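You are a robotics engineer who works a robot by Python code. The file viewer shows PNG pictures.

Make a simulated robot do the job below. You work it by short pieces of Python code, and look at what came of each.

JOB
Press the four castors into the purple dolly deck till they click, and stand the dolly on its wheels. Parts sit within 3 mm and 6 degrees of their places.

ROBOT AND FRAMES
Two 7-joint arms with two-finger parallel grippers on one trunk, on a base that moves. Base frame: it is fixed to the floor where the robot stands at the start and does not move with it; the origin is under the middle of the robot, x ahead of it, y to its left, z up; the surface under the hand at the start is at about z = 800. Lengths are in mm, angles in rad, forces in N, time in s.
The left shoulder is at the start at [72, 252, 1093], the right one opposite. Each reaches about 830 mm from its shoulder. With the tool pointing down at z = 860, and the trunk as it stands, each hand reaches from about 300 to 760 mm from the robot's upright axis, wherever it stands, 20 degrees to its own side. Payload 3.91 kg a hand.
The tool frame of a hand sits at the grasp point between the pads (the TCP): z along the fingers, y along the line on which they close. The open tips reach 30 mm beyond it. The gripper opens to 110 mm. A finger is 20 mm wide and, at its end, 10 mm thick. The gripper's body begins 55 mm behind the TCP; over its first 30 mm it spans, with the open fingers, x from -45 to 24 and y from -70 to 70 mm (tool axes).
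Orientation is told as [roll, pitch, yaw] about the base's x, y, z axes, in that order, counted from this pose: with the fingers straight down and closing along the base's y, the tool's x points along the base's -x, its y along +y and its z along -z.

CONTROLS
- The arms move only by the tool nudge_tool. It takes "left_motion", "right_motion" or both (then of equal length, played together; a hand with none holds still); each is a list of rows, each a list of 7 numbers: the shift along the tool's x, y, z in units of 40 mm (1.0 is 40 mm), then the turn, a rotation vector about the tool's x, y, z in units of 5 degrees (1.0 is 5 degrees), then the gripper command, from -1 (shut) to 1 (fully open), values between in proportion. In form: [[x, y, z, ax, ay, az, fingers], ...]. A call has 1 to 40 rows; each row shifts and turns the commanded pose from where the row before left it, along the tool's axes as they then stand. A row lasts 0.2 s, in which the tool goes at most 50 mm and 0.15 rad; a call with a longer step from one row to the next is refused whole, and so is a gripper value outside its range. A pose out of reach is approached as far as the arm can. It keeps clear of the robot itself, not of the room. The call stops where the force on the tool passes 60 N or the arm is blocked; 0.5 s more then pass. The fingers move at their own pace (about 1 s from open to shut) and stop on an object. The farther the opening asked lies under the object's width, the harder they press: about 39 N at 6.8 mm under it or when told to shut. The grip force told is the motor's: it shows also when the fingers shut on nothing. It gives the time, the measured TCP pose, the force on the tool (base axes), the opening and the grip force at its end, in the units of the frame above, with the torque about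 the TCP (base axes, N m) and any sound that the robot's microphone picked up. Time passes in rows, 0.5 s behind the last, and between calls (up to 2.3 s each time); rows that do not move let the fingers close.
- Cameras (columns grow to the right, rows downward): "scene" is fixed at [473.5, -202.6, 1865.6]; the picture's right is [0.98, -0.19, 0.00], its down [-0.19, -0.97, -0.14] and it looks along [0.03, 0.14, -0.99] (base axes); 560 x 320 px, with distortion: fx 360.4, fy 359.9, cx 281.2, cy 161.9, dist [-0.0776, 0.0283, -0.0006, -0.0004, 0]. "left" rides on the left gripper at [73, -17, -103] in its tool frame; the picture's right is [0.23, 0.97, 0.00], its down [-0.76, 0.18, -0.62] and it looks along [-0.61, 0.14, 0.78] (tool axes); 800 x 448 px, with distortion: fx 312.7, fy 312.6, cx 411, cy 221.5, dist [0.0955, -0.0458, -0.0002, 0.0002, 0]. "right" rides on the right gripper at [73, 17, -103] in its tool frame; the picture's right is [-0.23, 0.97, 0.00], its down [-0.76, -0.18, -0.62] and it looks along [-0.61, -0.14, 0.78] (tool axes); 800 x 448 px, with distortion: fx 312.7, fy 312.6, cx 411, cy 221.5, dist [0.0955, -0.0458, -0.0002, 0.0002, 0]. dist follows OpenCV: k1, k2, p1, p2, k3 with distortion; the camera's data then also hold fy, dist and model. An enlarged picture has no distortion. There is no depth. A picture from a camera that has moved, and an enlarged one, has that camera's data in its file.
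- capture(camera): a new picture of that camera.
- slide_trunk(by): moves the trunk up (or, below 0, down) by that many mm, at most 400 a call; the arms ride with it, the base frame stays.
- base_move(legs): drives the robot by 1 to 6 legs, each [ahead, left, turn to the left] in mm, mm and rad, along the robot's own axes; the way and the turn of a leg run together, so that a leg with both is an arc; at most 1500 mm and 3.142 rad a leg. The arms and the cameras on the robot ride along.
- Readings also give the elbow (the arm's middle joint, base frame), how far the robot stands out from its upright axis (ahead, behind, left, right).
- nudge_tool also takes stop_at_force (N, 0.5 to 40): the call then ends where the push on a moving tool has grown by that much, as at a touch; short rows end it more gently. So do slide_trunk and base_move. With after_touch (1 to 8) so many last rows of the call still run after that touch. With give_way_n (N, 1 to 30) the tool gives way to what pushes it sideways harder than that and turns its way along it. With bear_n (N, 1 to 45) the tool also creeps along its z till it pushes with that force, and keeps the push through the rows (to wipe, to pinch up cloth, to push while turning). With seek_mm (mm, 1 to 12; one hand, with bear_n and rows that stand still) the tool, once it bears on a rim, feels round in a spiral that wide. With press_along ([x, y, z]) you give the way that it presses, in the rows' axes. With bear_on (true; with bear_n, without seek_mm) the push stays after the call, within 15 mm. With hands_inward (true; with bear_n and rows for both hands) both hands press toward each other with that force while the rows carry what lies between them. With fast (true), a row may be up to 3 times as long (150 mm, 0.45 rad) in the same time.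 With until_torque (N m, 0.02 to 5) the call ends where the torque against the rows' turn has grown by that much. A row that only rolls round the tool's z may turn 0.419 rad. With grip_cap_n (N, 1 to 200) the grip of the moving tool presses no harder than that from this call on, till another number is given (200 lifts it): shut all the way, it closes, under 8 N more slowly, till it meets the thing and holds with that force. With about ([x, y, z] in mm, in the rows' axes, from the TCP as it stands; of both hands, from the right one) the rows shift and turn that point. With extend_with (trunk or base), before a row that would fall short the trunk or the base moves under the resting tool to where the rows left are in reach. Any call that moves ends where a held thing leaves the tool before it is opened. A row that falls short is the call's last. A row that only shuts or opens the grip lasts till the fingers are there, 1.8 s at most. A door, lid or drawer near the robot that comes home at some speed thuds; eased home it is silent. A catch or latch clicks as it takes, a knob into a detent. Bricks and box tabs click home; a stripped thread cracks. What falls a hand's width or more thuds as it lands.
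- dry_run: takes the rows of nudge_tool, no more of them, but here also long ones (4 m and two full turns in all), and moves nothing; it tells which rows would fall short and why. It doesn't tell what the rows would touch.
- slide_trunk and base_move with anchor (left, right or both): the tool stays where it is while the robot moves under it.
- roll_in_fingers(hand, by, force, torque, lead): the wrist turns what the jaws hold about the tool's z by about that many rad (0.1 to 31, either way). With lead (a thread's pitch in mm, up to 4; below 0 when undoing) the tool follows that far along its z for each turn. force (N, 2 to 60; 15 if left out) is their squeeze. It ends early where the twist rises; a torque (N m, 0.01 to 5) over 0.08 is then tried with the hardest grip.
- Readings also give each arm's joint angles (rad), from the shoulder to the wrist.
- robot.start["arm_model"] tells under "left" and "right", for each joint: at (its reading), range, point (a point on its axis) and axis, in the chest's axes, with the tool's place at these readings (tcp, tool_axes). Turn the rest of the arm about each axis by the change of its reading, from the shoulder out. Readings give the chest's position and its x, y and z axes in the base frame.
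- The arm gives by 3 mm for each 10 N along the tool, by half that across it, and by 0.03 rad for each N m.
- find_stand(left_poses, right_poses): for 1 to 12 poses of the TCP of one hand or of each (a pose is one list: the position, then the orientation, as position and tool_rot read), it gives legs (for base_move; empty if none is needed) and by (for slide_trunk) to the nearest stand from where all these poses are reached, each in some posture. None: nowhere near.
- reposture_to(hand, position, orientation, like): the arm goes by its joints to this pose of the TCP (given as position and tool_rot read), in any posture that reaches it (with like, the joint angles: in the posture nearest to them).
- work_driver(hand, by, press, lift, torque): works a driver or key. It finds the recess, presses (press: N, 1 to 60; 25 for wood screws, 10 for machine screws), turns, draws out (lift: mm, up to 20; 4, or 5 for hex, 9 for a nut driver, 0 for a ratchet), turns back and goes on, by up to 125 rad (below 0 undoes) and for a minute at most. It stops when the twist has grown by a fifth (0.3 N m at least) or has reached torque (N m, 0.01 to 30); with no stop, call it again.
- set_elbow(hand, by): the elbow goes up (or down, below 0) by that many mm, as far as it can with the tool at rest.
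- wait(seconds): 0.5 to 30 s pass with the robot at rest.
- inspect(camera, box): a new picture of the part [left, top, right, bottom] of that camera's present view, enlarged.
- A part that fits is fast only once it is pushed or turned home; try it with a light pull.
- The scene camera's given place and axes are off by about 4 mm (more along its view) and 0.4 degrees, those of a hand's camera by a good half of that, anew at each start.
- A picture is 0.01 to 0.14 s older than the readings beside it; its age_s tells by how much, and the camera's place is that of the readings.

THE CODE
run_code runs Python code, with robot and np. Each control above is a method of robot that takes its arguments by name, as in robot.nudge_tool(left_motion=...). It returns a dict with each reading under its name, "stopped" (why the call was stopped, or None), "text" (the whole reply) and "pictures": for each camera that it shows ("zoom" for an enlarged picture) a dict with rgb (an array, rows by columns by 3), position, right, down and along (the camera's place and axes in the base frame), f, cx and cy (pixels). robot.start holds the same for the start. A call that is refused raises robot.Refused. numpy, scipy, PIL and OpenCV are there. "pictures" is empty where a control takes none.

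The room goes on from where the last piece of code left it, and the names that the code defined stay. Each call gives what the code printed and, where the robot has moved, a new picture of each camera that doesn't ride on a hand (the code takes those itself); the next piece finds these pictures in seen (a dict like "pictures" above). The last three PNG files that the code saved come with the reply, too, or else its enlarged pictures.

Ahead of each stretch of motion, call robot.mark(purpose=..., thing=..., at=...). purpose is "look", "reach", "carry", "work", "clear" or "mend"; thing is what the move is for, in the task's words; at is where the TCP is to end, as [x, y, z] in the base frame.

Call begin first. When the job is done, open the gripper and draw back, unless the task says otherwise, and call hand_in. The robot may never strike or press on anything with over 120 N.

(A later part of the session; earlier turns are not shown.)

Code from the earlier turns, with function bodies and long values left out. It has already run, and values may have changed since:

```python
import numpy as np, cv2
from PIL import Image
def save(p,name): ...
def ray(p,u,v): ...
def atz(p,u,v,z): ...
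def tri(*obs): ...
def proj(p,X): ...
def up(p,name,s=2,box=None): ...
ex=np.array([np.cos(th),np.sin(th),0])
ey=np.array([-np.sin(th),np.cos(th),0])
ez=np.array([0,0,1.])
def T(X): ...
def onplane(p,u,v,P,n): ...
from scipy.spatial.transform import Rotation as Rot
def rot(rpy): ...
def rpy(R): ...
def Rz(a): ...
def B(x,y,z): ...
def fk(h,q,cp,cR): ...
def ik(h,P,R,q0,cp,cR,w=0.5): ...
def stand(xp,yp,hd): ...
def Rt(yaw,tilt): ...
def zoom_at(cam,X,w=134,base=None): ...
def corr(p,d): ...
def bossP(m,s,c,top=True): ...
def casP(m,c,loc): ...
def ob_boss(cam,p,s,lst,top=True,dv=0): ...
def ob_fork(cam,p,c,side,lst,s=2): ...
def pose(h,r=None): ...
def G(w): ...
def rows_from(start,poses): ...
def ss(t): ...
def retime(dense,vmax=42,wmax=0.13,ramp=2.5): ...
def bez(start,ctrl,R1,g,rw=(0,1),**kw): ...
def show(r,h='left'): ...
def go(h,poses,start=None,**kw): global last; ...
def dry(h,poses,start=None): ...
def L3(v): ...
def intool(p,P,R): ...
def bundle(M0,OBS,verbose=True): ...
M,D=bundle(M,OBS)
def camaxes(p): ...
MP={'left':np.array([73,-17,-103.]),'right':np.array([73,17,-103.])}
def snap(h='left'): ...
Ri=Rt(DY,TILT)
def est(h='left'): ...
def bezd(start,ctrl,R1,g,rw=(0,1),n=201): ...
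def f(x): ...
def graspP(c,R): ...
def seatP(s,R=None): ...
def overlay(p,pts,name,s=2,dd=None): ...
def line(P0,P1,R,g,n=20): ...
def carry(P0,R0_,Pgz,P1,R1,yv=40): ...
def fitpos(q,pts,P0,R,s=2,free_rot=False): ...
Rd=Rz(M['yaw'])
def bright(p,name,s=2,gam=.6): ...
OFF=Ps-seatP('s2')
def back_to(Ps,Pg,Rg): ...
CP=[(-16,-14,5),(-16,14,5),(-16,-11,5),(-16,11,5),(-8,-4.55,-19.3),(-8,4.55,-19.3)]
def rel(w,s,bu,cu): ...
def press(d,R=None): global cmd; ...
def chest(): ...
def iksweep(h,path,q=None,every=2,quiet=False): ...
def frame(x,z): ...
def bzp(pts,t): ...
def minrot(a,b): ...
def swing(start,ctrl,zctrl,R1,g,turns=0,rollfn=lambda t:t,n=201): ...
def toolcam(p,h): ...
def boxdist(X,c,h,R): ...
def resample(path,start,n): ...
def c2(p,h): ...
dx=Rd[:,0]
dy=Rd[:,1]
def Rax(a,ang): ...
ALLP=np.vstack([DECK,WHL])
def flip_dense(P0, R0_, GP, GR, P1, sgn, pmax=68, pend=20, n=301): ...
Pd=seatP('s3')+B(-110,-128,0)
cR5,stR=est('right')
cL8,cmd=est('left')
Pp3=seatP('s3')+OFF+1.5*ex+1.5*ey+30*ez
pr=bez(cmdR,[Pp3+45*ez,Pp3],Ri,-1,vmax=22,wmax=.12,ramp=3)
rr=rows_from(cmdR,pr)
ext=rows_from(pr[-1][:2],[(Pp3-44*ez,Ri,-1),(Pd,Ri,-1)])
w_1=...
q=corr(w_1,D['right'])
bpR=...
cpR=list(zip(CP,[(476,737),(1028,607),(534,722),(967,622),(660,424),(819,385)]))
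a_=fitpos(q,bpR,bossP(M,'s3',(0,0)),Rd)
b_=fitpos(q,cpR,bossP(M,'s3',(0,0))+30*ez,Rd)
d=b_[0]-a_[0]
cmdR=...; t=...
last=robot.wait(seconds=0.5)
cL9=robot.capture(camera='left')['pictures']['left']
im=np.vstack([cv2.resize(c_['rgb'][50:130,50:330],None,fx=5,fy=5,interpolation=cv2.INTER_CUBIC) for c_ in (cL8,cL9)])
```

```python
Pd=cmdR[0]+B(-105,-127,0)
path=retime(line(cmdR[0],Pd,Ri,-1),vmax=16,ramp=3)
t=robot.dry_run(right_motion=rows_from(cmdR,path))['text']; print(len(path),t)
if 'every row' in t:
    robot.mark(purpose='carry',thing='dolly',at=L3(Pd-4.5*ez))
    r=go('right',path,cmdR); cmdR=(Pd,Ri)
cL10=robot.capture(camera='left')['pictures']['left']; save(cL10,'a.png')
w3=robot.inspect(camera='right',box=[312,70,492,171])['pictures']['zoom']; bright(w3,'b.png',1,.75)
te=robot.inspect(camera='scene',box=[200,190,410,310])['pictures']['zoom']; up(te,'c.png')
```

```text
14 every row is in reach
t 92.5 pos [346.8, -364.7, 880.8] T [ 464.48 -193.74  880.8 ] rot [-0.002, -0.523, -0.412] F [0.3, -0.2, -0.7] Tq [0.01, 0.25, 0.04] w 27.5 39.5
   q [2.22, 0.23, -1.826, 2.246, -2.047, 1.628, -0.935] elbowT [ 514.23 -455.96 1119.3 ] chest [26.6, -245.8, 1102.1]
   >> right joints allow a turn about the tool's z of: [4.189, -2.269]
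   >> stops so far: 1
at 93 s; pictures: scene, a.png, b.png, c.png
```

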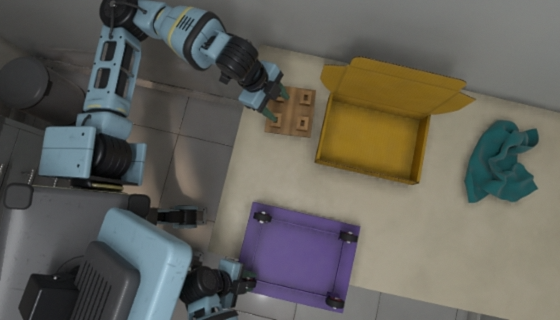

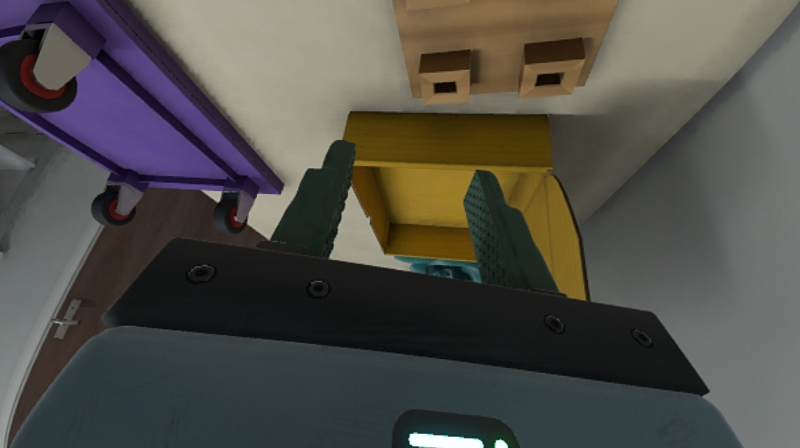

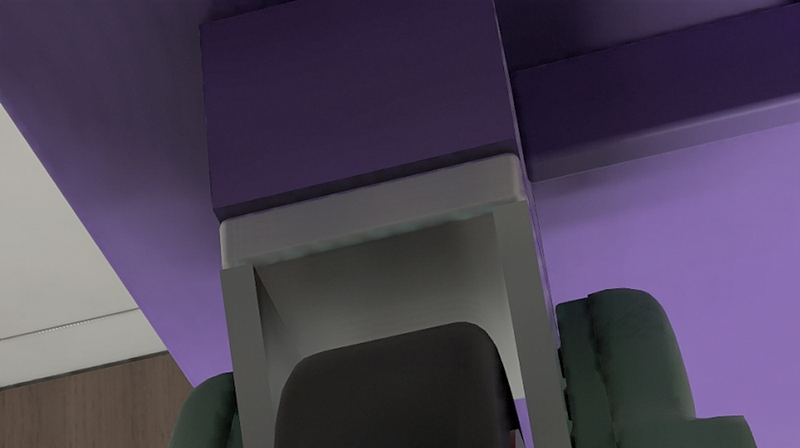

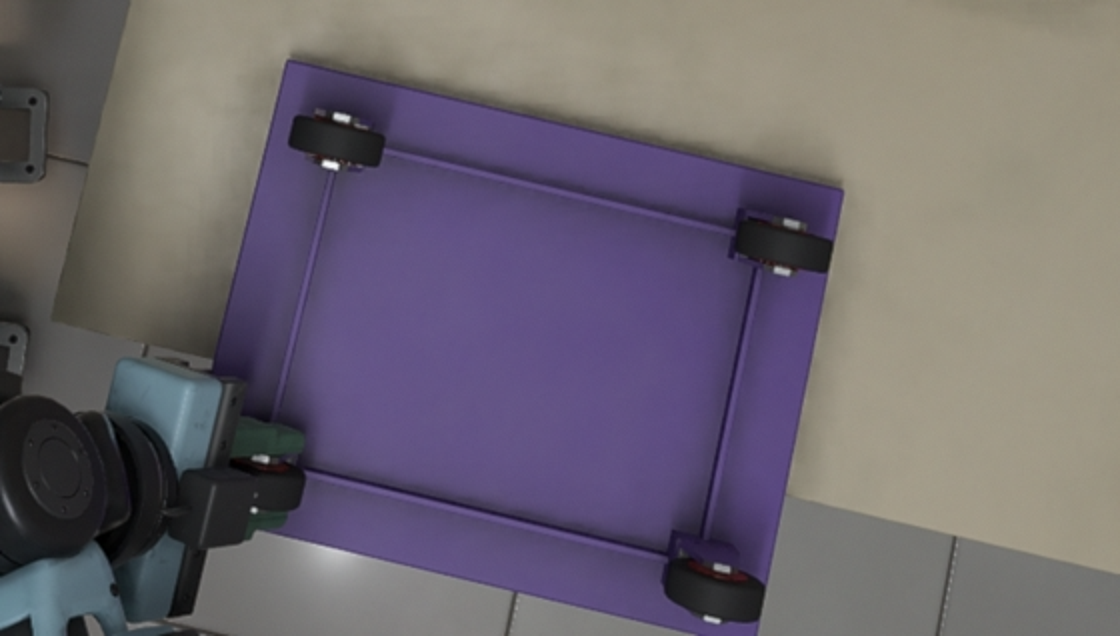

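```python
Pd2=Pd-4.3*ez
r=go('right',[(Pd-2.5*ez,Ri,-1),(Pd2,Ri,-1)],cmdR); cmdR=(Pd2,Ri)
e1=robot.inspect(camera='left',box=[90,0,224,75])['pictures']['zoom']; bright(e1,'a.png',2,.6)
e2=robot.inspect(camera='left',box=[170,150,330,240])['pictures']['zoom']; bright(e2,'b.png',2,.6)
cR6=robot.capture(camera='right')['pictures']['right']; bright(cR6,'c.png',2,.7)
```

```text
t 93.1 pos [346.9, -365.3, 878.5] T [ 464.81 -194.24  878.5 ] rot [0.001, -0.529, -0.411] F [-1.1, 0.5, -0.1] Tq [-0.05, -0.18, 0.03] w 27.5 39.0
   q [2.215, 0.229, -1.836, 2.248, -2.065, 1.627, -0.93] elbowT [ 511.84 -459.96 1122.3 ] chest [25.9, -246.6, 1101.9]
   >> right joints allow a turn about the tool's z of: [4.189, -2.269]
   >> stops so far: 1
at 93 s; pictures: scene, a.png, b.png, c.png
```

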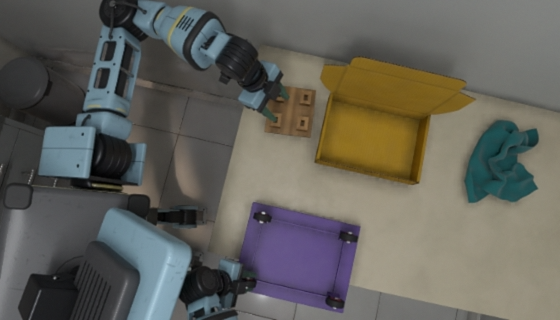

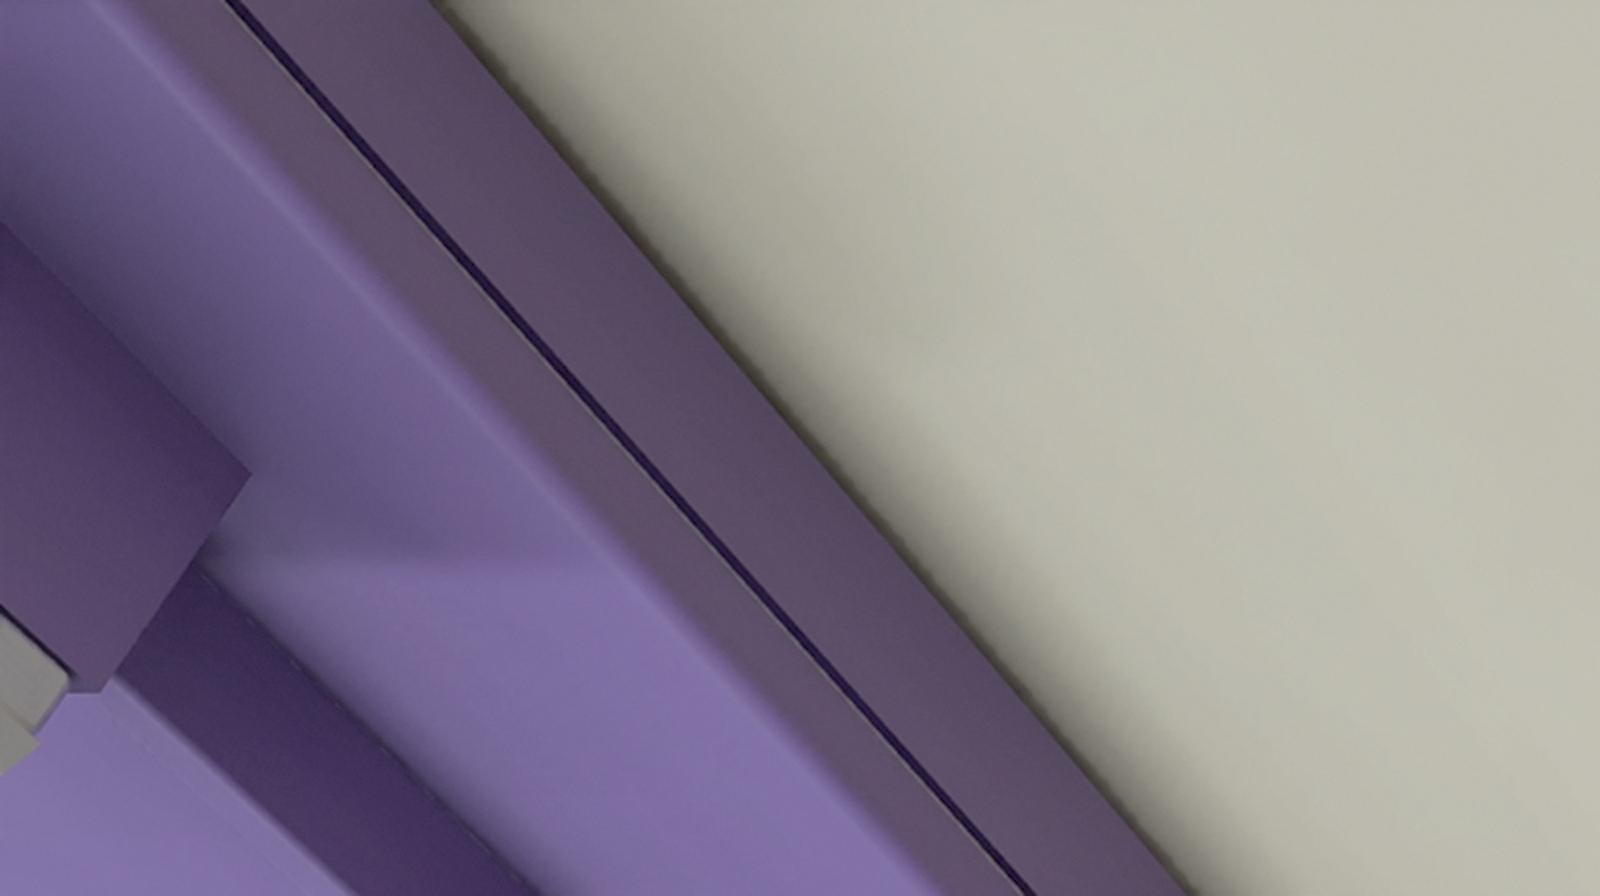

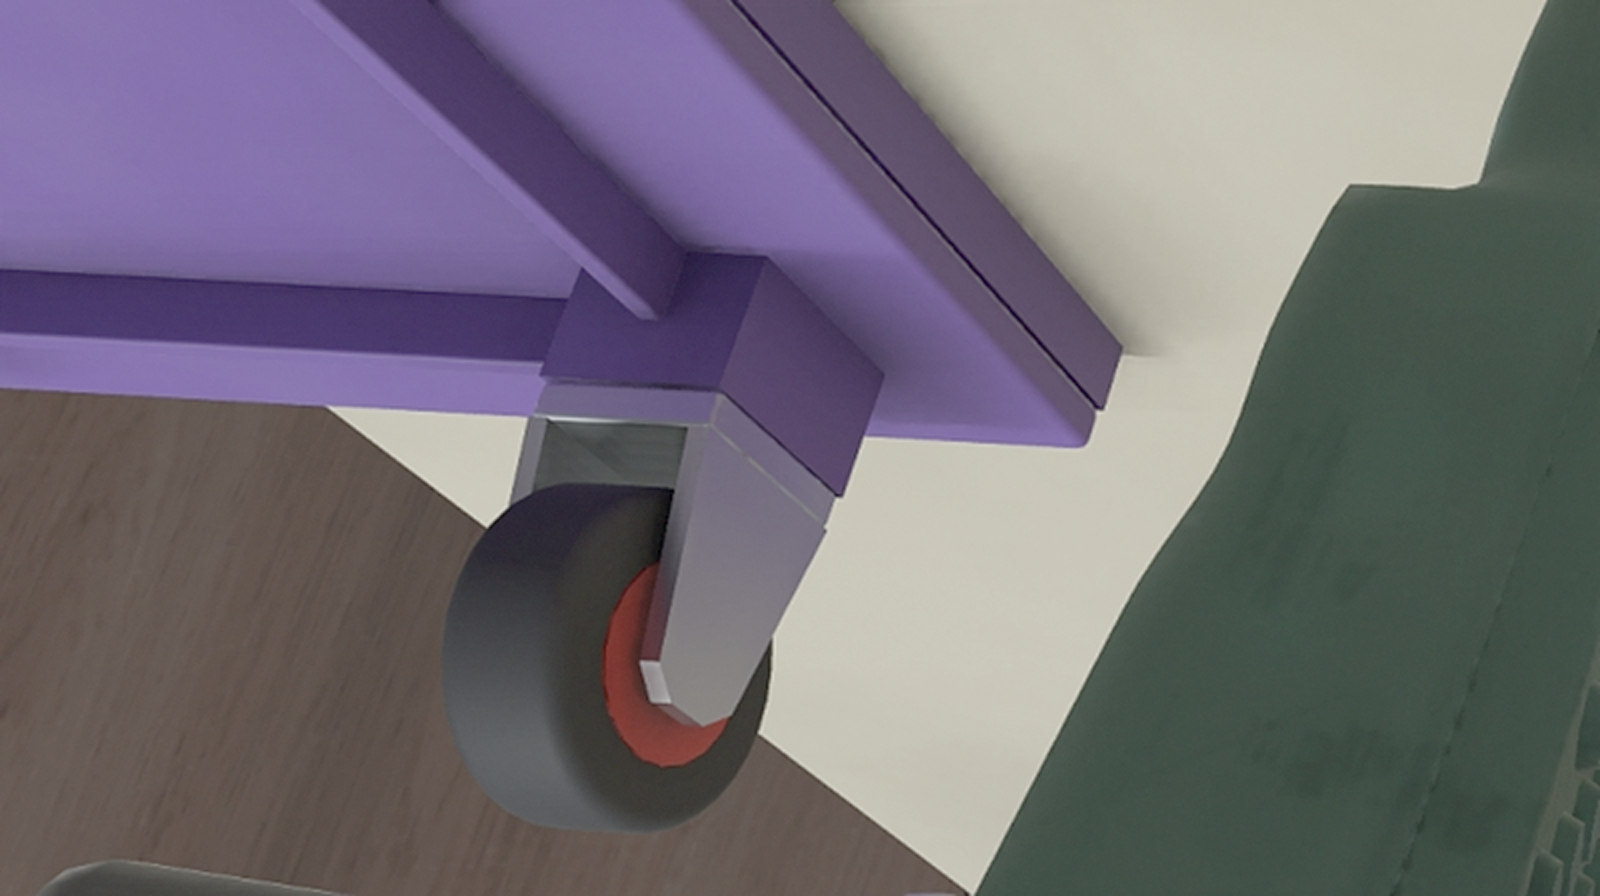

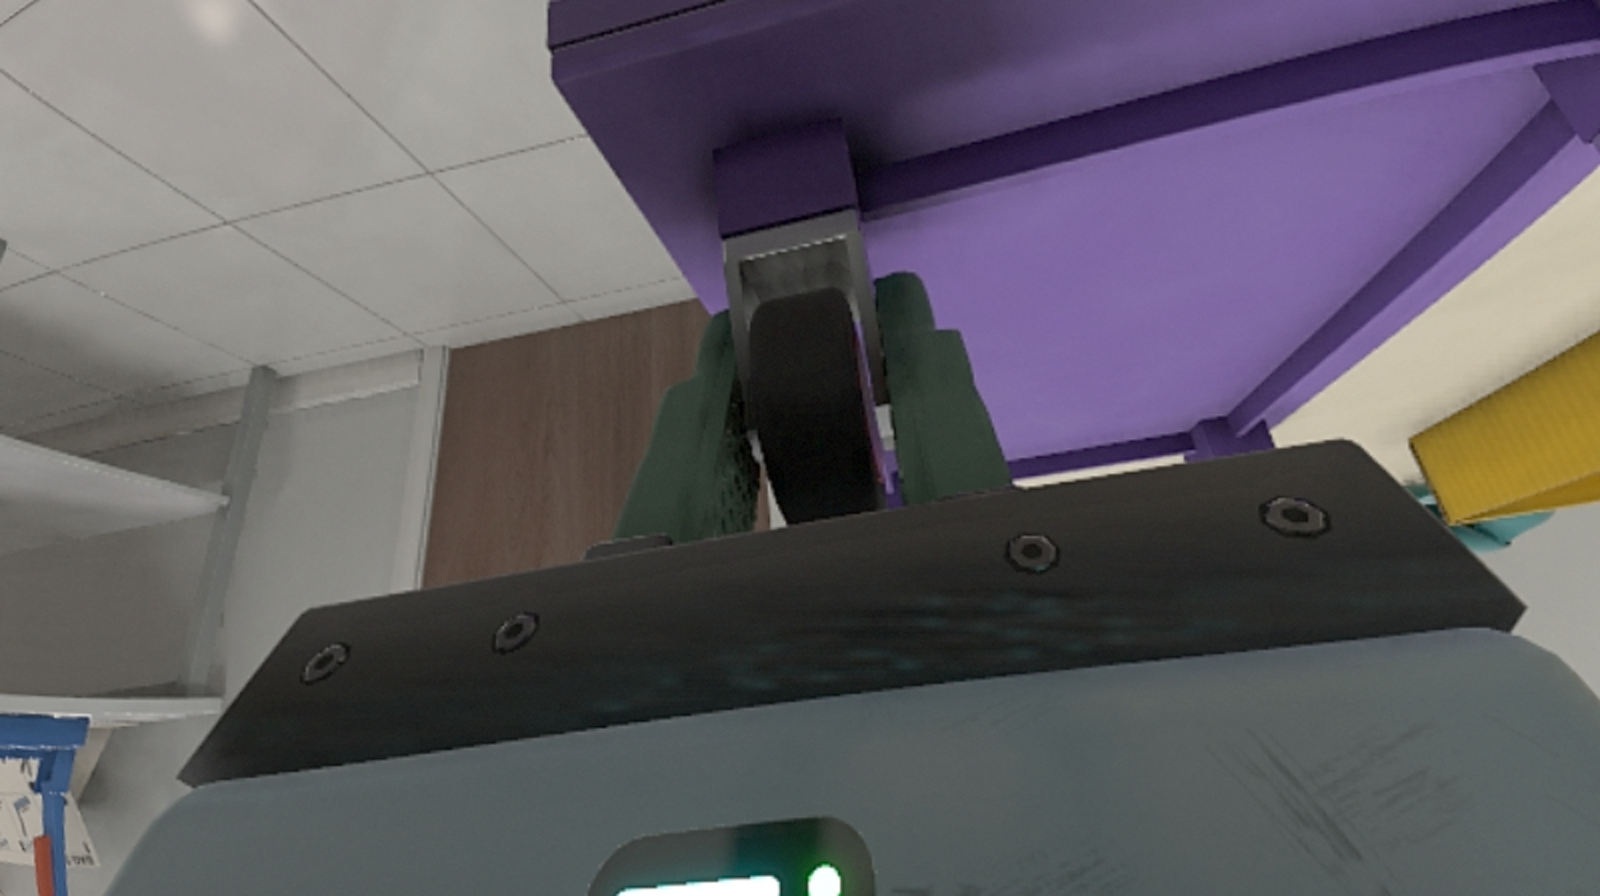

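```python
Cd=np.array([M['cx'],M['cy'],0])+B(-104,-127,799)
def edge_grip(sx,t_rim=6,h_rim=12,depth=70,top=31.5):
    al=np.arctan2(h_rim,depth-t_rim); z=np.array([0,np.cos(al),np.sin(al)]); n=np.array([0,-np.sin(al),np.cos(al)])
    tip=np.array([0,-125+depth,h_rim]); w=(np.array([0,-90,top])-tip)@n
    return tip-30*z+n*w/2,frame([sx,0,0],z),w,al
def flip_path(PE,RE,GP,GR,al,sgn,Cf,pmax=66,pend=8,n=301,hmin=12):
    pts=(ALLP-GP)@GR; out=[]
    Rf=Rd@Rax([0,1,0],np.pi); PF=Cf+Rf@GP
    for t in np.linspace(0,1,n):
        up_=np.sin(min(t/.36,1)*np.pi/2); dn=1-np.cos(np.clip((t-.68)/.32,0,1)*np.pi/2)
        p=(np.radians(pmax)+al)*up_-(np.radians(pmax-pend)-al)*dn; ro=sgn*np.pi*ss((t-.24)/.58)
        R=Rax(dx,-p)@RE@Rz(ro); X=pts@R.T
        d_=PF-PE; P=PE+dx*(d_@dx)*ss((t-.55)/.45)+dy*((d_@dy)*(.65*ss(t/.35)+.35*ss((t-.8)/.2)))
        out.append([P,R,799-X[:,2].min()+hmin*ss(t*6)])
    zs_=np.array([o[2] for o in out])
    # smooth upper envelope of the needed height
    from scipy.spatial import ConvexHull
    tt=np.linspace(0,1,n); hull=ConvexHull(np.c_[np.r_[tt,0,1],np.r_[zs_,0,0]]); idx=sorted(i for i in hull.vertices if i<n)
    ze=np.interp(tt,tt[idx],zs_[idx])
    return [(np.array([o[0][0],o[0][1],z]),o[1],-1) for o,z in zip(out,ze)]
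Cf=B(655,3,799+100)
for sx,turns,sgn in ((-1,0,1),(1,1,-1)):
    GP,GR,w,al=edge_grip(sx); RE=Rd@GR; PE=Cd+Rd@GP; Ppre=PE-100*RE[:,2]
    a=Pd2-50*Ri[:,2]
    d4,ang=swing((a,Ri),[a-30*Ri[:,2]-90*ey,Ppre-70*dy+30*ez,Ppre],[],RE,G(50),turns)
    print('side',sx,'roll',ang,w,np.degrees(al))
    pa=retime(line(Pd2,a,Ri,G(56))+d4[1:],vmax=36,wmax=.14)
    q5=iksweep('right',pa+[(PE,RE,0)],every=6)
    fl=retime(flip_path(PE,RE,GP,GR,al,sgn,Cf),vmax=30,wmax=.12); print(len(fl))
    Rf=Rd@Rax([0,1,0],np.pi); fin=[(Cf+Rf@GP,Rf@GR,-1)]
    iksweep('right',fl+fin,q5,every=8)
    dry('right',pa[2::3]+[pa[-1],(PE,RE,0)]+fl[2::3]+fin,cmdR)
```

```text
side -1 roll 0.6245884878889942 25.616106371975764 10.619655276155134
0 [ 462. -194.  883.] [ 2.32  0.2  -1.9   2.26 -2.    1.54 -0.88] 0.0 el [ 508. -447. 1153.] wr [ 367. -194. 1048.]
6 [ 475. -277.  906.] [ 1.34  0.8  -0.95  2.51 -2.34  1.45 -1.51] 22.8 el [ 405. -650.  932.] wr [ 413. -364. 1047.]
12 [ 551. -318.  847.] [ 0.56  0.67 -0.2   2.03 -1.42  0.88 -2.79] 0.0 el [ 249. -654.  828.] wr [ 510. -499.  886.]
18 [ 589. -193.  818.] [ 0.77 -0.14  0.12  1.47 -1.57  1.49 -3.  ] 6.0 el [ 280. -403.  778.] wr [ 588. -381.  789.]
46
0 [ 589. -193.  823.] [ 0.78 -0.12  0.1   1.48 -1.57  1.48 -3.  ] 1.5 el [ 282. -407.  778.] wr [ 589. -380.  794.]
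8 [ 589. -158.  990.] [ 1.61  0.47 -0.84  1.82 -1.68  1.31 -1.86] 0.0 el [ 478. -545.  966.] wr [ 590. -300. 1117.]
16 [ 589. -122. 1054.] [ 2.29  0.33 -1.42  1.53 -1.32  1.37 -1.15] 0.0 el [ 507. -488. 1158.] wr [ 589. -199. 1228.]
24 [ 589. -122. 1067.] [ 2.32  0.32 -1.43  1.51 -1.29  1.38 -0.22] 0.0 el [ 505. -487. 1167.] wr [ 589. -199. 1240.]
32 [ 597. -122. 1039.] [ 2.28  0.33 -1.45  1.51 -1.33  1.34  0.7 ] 0.0 el [ 508. -488. 1152.] wr [ 597. -199. 1212.]
40 [ 644. -107.  978.] [ 1.98  0.41 -1.34  1.48 -1.38  1.    1.14] 0.0 el [ 508. -516. 1061.] wr [ 645. -244. 1111.]
46 [655. -84. 880.] [ 1.42  0.33 -0.99  1.32 -1.12  0.71  0.39] 0.0 el [ 452. -502.  902.] wr [ 656. -271.  915.]
24 right hand would fall short: row 2, 3, 4, 5, 12, 13, 14, 15, 16, 17, 18, 19, 20, 21, 22 (row 2: joint 4 at its end (1 is at the shoulder); short by 32.0 mm and 0.175 rad; another posture of the arm reaches the last pose; with extend_with the robot looks for a place from which the rows are in reach)
side 1 roll 3.766181141478788 25.616106371975764 10.619655276155134
0 [ 462. -194.  883.] [ 2.32  0.2  -1.9   2.26 -2.    1.54 -0.88] 0.0 el [ 508. -447. 1154.] wr [ 367. -194. 1048.]
6 [ 445. -234.  923.] [ 2.35  0.44 -1.82  2.51 -2.09  1.5  -0.32] 0.0 el [ 500. -525. 1163.] wr [ 349. -268. 1083.]
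12 [ 476. -278.  905.] [ 1.11  0.67 -0.7   2.51 -2.38  1.59 -0.58] 22.4 el [ 377. -623.  876.] wr [ 414. -368. 1045.]
18 [ 519. -307.  874.] [ 0.58  0.72 -0.23  2.35 -2.02  0.99 -0.53] 0.0 el [ 255. -666.  838.] wr [ 452. -462.  961.]
24 [ 561. -318.  838.] [ 0.58  0.58 -0.16  1.92 -1.31  0.97 -0.61] 0.0 el [ 250. -631.  813.] wr [ 527. -503.  863.]
30 [ 588. -303.  806.] [ 0.74  0.5  -0.31  1.51 -0.9   1.15 -0.29] 0.0 el [ 292. -596.  807.] wr [ 581. -491.  782.]
34 [ 589. -193.  818.] [ 0.88  0.35 -0.52  1.45 -0.9   0.99 -0.09] 0.0 el [ 327. -540.  802.] wr [ 590. -380.  783.]
46
0 [ 589. -193.  823.] [ 0.89  0.38 -0.54  1.48 -0.91  0.96 -0.06] 0.0 el [ 330. -547.  806.] wr [ 590. -380.  793.]
8 [ 589. -158.  990.] [ 1.76  0.56 -1.04  1.82 -1.57  1.15  1.29] 0.0 el [ 485. -569. 1006.] wr [ 589. -300. 1117.]
16 [ 589. -122. 1054.] [ 2.28  0.32 -1.41  1.53 -1.33  1.38  0.79] 0.0 el [ 507. -488. 1155.] wr [ 589. -199. 1228.]
24 [ 589. -122. 1067.] [ 2.31  0.32 -1.41  1.51 -1.31  1.39 -0.16] 0.0 el [ 506. -486. 1163.] wr [ 589. -199. 1240.]
32 [ 597. -122. 1039.] [ 2.26  0.33 -1.43  1.51 -1.34  1.36 -1.11] 0.0 el [ 508. -488. 1148.] wr [ 597. -199. 1212.]
40 [ 644. -107.  978.] [ 1.96  0.41 -1.31  1.48 -1.41  1.02 -2.  ] 0.0 el [ 508. -515. 1055.] wr [ 645. -244. 1111.]
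46 [655. -84. 880.] [ 1.29  0.22 -0.73  1.32 -1.39  0.88 -2.67] 0.0 el [ 429. -475.  869.] wr [ 656. -271.  915.]
29 right hand would fall short: row 3, 4, 5, 6, 17, 18, 19, 20, 21, 22, 23, 24, 25, 26, 27 (row 3: joint 4 at its end (1 is at the shoulder); short by 17.0 mm and 0.244 rad; another posture of the arm reaches the last pose; with extend_with the robot looks for a place from which the rows are in reach)
at 93 s; pictures: scene
```

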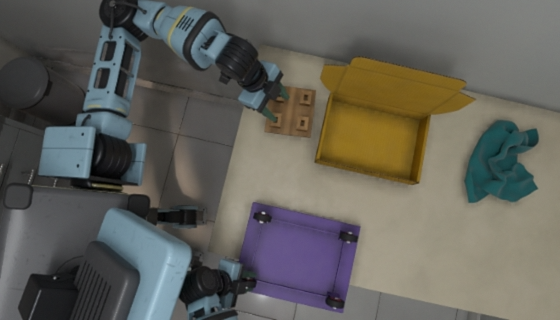

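```python
def approach(sx,turns):
    GP,GR,w,al=edge_grip(sx); RE=Rd@GR; PE=Cd+Rd@GP; Ppre=PE-100*RE[:,2]
    a=Pd2+48*ez
    d4,ang=swing((a,Ri),[a+25*ez+70*ex-10*ey,Ppre-50*dy+95*ez,Ppre],[],RE,G(50),turns)
    return GP,GR,w,al,RE,PE,Ppre,retime(line(Pd2,a,Ri,G(56))+d4[1:],vmax=30,wmax=.14)
for sx,turns,sgn in ((-1,0,1),(1,1,-1)):
    GP,GR,w,al,RE,PE,Ppre,pa=approach(sx,turns)
    print('side',sx,len(pa))
    q5=iksweep('right',pa+[(PE,RE,0)],every=4)
    dry('right',pa+[(PE,RE,0)],cmdR)
    for pmax in (66,50,35):
        fl=retime(flip_path(PE,RE,GP,GR,al,sgn,Cf,pmax=pmax),vmax=30,wmax=.12)
        Rf=Rd@Rax([0,1,0],np.pi); fin=[(Cf+Rf@GP,Rf@GR,-1)]
        A_=pa[2::3]+[pa[-1],(PE,RE,0)]; print(pmax,len(A_))
        dry('right',A_+fl[1::2]+fin,cmdR)
```

```text
side -1 18
0 [ 465. -194.  883.] [ 2.31  0.21 -1.9   2.25 -2.01  1.54 -0.89] 0.0 el [ 509. -449. 1153.] wr [ 370. -194. 1048.]
4 [ 505. -213.  931.] [ 2.29  0.52 -1.76  2.34 -2.13  1.38 -1.01] 0.0 el [ 498. -551. 1142.] wr [ 410. -260. 1088.]
8 [ 548. -257.  913.] [ 1.75  1.   -1.42  2.34 -2.34  0.78 -1.37] 0.0 el [ 413. -692. 1026.] wr [ 469. -388. 1026.]
12 [ 575. -292.  876.] [ 0.84  0.86 -0.53  2.01 -1.3   0.62 -2.72] 0.0 el [ 312. -686.  883.] wr [ 533. -474.  916.]
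16 [ 589. -294.  805.] [ 0.78 -0.1   0.38  1.47 -1.57  1.75 -3.  ] 5.0 el [ 284. -423.  776.] wr [ 587. -481.  777.]
18 [ 589. -193.  818.] [ 0.77 -0.14  0.12  1.47 -1.57  1.49 -3.  ] 6.0 el [ 280. -403.  778.] wr [ 588. -381.  789.]
19 every row is in reach
66 8
32 right hand would fall short: row 14, 15, 16, 17, 18, 19, 20, 21, 22, 23, 24, 25, 26, 27, 28, 29 (row 14: joint 1, 3, 5 at its end (1 is at the shoulder); short by 25.0 mm and 0.227 rad; another posture of the arm reaches the last pose; with extend_with the robot looks for a place from which the rows are in reach)
50 8
29 right hand would fall short: row 14, 15, 16, 17, 18, 19, 20, 21, 22, 23, 25, 26 (row 14: joint 1, 3, 5 at its end (1 is at the shoulder); short by 7.0 mm and 0.052 rad; another posture of the arm reaches the last pose; with extend_with the robot looks for a place from which the rows are in reach)
35 8
28 every row is in reach
side 1 34
0 [ 465. -194.  883.] [ 2.31  0.21 -1.9   2.25 -2.01  1.54 -0.89] 0.0 el [ 508. -449. 1153.] wr [ 370. -194. 1048.]
4 [ 481. -198.  930.] [ 2.38  0.32 -1.81  2.29 -1.96  1.5  -0.71] 0.0 el [ 503. -488. 1175.] wr [ 385. -214. 1093.]
8 [ 508. -215.  931.] [ 2.24  0.55 -1.73  2.35 -2.16  1.39 -0.35] 0.0 el [ 497. -561. 1129.] wr [ 413. -267. 1086.]
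12 [ 531. -237.  924.] [ 1.98  0.81 -1.55  2.39 -2.32  1.15 -0.11] 0.0 el [ 461. -640. 1061.] wr [ 441. -332. 1062.]
16 [ 550. -260.  911.] [ 1.53  1.   -1.2   2.33 -2.28  0.79 -0.02] 0.0 el [ 397. -695.  992.] wr [ 474. -397. 1018.]
20 [ 566. -281.  892.] [ 1.28  1.08 -1.06  2.16 -1.73  0.38 -0.25] 0.0 el [ 357. -718.  971.] wr [ 509. -450.  959.]
24 [ 578. -297.  867.] [ 0.93  0.93 -0.7   1.93 -0.91  0.56 -0.75] 0.0 el [ 323. -697.  903.] wr [ 544. -482.  893.]
28 [ 587. -302.  836.] [ 0.88  0.79 -0.66  1.67 -0.6   0.82 -0.64] 0.0 el [ 321. -665.  868.] wr [ 572. -491.  826.]
32 [ 589. -292.  802.] [ 0.93  0.69 -0.75  1.43 -0.43  1.02 -0.39] 0.0 el [ 336. -634.  852.] wr [ 589. -479.  768.]
34 [ 589. -193.  818.] [ 1.03  0.52 -0.85  1.45 -0.5   0.83 -0.32] 0.0 el [ 362. -581.  838.] wr [ 590. -380.  783.]
35 every row is in reach
66 13
37 every row is in reach
50 13
34 every row is in reach
35 13
33 every row is in reach
at 93 s; pictures: scene
```

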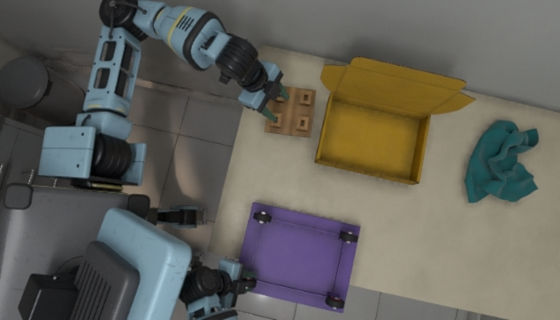

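```python
def handpts(w,h='right'):
    P=[(x,s*(w/2+t),z) for x in (-10,10) for s in (-1,1) for z in np.linspace(-55,30,12) for t in ((0,10) if z>9 else (0,18))]
    P+=[(x,y,z) for x in (-24,24) for y in np.linspace(-60,60,7) for z in (-55,-85,-110)]+[(x,y,z) for x in (-60,-45) for y in (-18,18) for z in (-60,-100)]
    P+=[tuple(MP[h]+np.array([a,b,c])) for a in (-20,22) for b in (-20,20) for c in (-30,18)]
    return np.array(P,float)
def dolly_clear(path,C,RD,w):
    hp=handpts(w); out=[]
    for P,R,_ in path:
        X=(P+hp@R.T-C)@RD
        d=[boxdist(X,np.array([0,0,16]),np.array([160,125,16]),np.eye(3))]
        for sx in (-1,1):
            for sy in (-1,1):
                Y=X-np.array([sx*120.5,sy*88.2,75]); d.append(np.hypot(np.maximum(np.hypot(Y[:,0],Y[:,2])-25,0),np.maximum(np.abs(Y[:,1])-14,0)).min())
        out.append(round(float(min(d))))
    return out
GP,GR,w,al=edge_grip(1); RE=Rd@GR; PE=Cd+Rd@GP; Ppre=PE-95*RE[:,2]
a=Pd2+52*ez
d4,ang=swing((a,Ri),[a+28*ez+70*ex-10*ey,Ppre-50*dy+95*ez,Ppre],[],RE,G(56),1)
pa=retime(line(Pd2,a,Ri,G(56))+d4[1:],vmax=28,wmax=.146)
cl=dolly_clear(pa,Cd,Rd,56); print(cl)
t=robot.dry_run(right_motion=rows_from(cmdR,pa))['text']; print(len(pa),t)
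if min(cl)>=9 and 'every row' in t:
    robot.mark(purpose='clear',thing='castor',at=L3(a))
    r=go('right',[(Pd2,Ri,G(56))],cmdR)
    robot.mark(purpose='reach',thing='dolly',at=L3(PE))
    r=go('right',pa,cmdR); cmdR=pa[-1][:2]
    cR7,stR=est('right'); print(T(stR[0]),T(cmdR[0]),np.degrees(Rot.from_matrix(stR[1]@RE.T).as_rotvec())); bright(cR7,'a.png',2,.7)
    g_1=robot.inspect(camera='right',box=[270,40,570,208])['pictures']['zoom']; bright(g_1,'b.png',2,.6)
```

```text
[13, 13, 13, 12, 11, 11, 12, 14, 16, 17, 19, 21, 24, 27, 31, 35, 39, 44, 45, 46, 47, 48, 44, 41, 39, 39, 37, 36, 33, 30, 28, 29, 29]
33 every row is in reach
t 94.5 pos [347.0, -365.7, 877.2] T [ 465.07 -194.57  877.2 ] rot [-0.001, -0.521, -0.409] F [-0.9, 0.2, -0.6] Tq [0.01, 0.0, 0.0] w 56.6 0.2
   q [2.213, 0.23, -1.834, 2.246, -2.059, 1.625, -0.934] elbowT [ 511.84 -459.96 1122.3 ] chest [26.0, -246.5, 1101.9]
   >> left_mean force: [0.14, -0.05, 0.17]
   >> right_mean force: [-0.5, -0.03, -1.08]
   >> right joints allow a turn about the tool's z of: [4.189, -2.269]
   >> stops so far: 1
t 101.8 pos [423.3, -499.9, 800.7] T [ 589.03 -286.57  800.7 ] rot [-1.758, -0.004, 2.726] F [-0.1, 0.1, -0.9] Tq [-0.01, 0.01, 0.0] w 56.6 0.0
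   q [1.054, 0.749, -0.976, 1.428, -0.218, 0.979, -0.51] elbowT [ 355.49 -646.42  874.4 ] chest [25.9, -246.5, 1101.9]
   >> right joints allow a turn about the tool's z of: [4.189, -2.967]
   >> stops so far: 1
[ 588.55 -286.69  800.85] [ 589.46 -286.17  800.55] [ 0.16  0.12 -0.06]
at 102 s; pictures: scene, a.png, b.png
```

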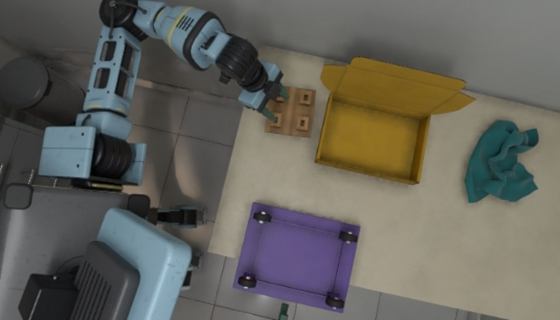

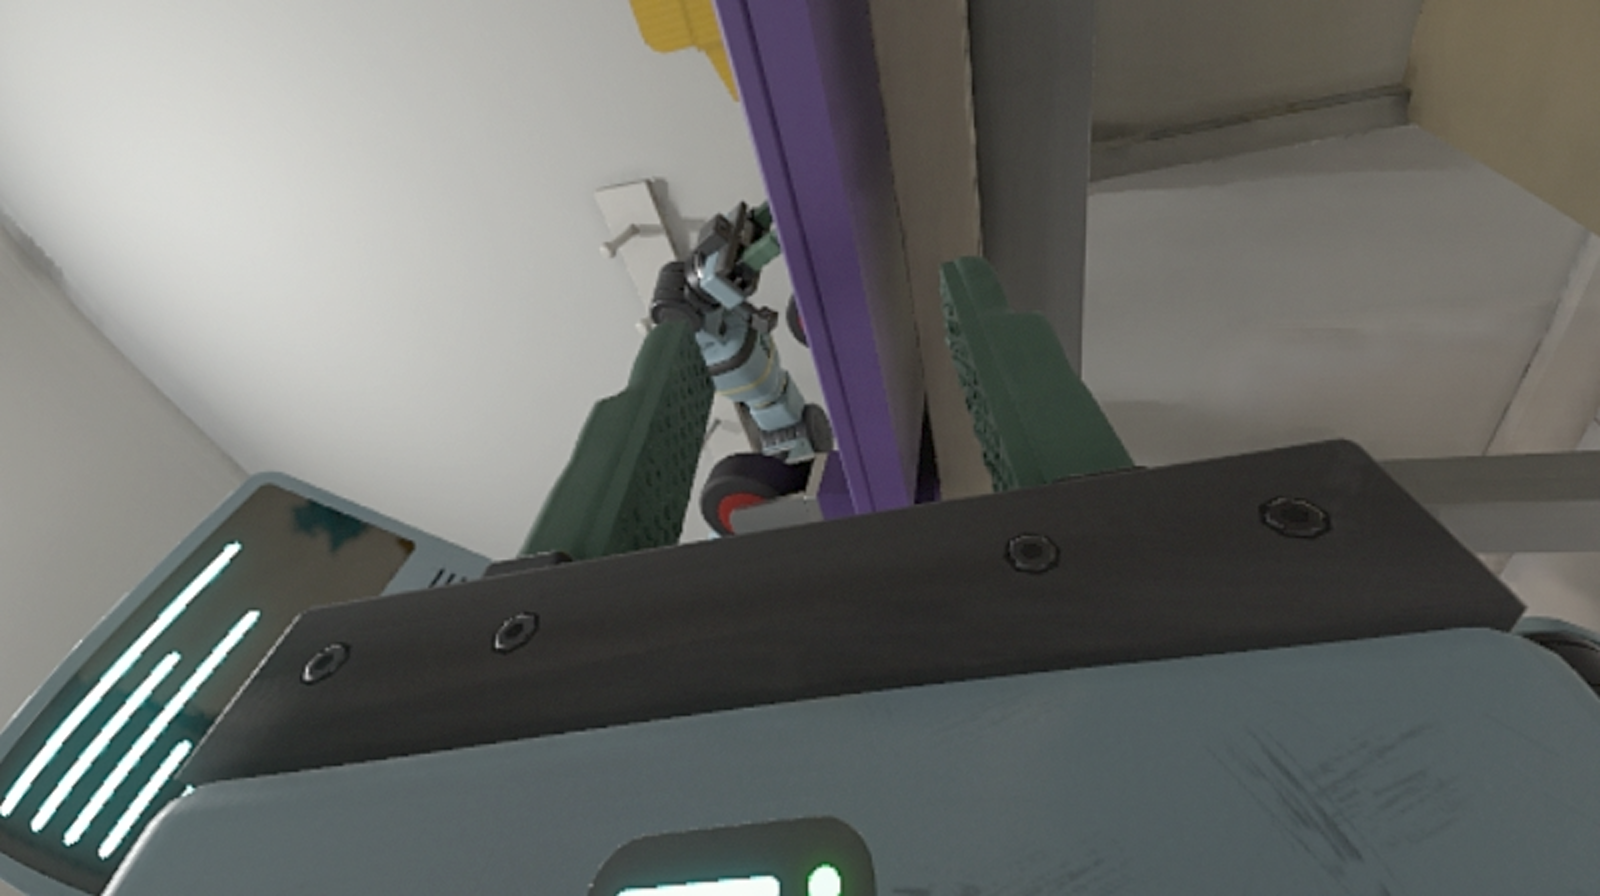

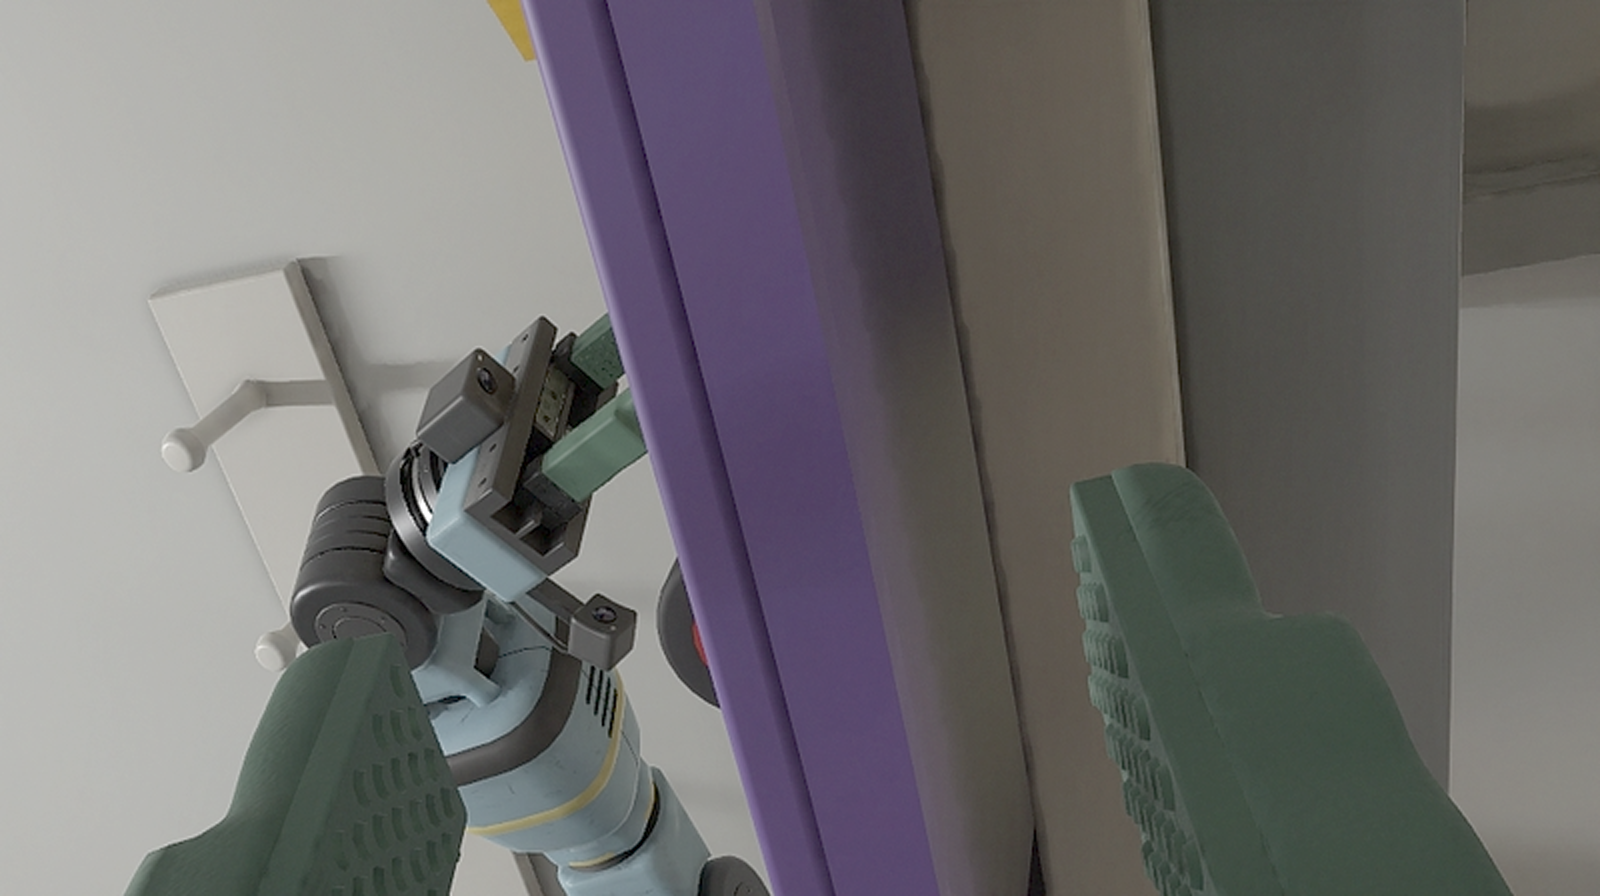

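```python
g_2=robot.inspect(camera='right',box=[365,190,499,265])['pictures']['zoom']; bright(g_2,'a.png',2,.5)
g_3=robot.inspect(camera='right',box=[340,0,474,75])['pictures']['zoom']; bright(g_3,'b.png',2,.55)
te=robot.inspect(camera='scene',box=[200,195,410,315])['pictures']['zoom']; up(te,'c.png')
```

```text
at 102 s; pictures: a.png, b.png, c.png
```

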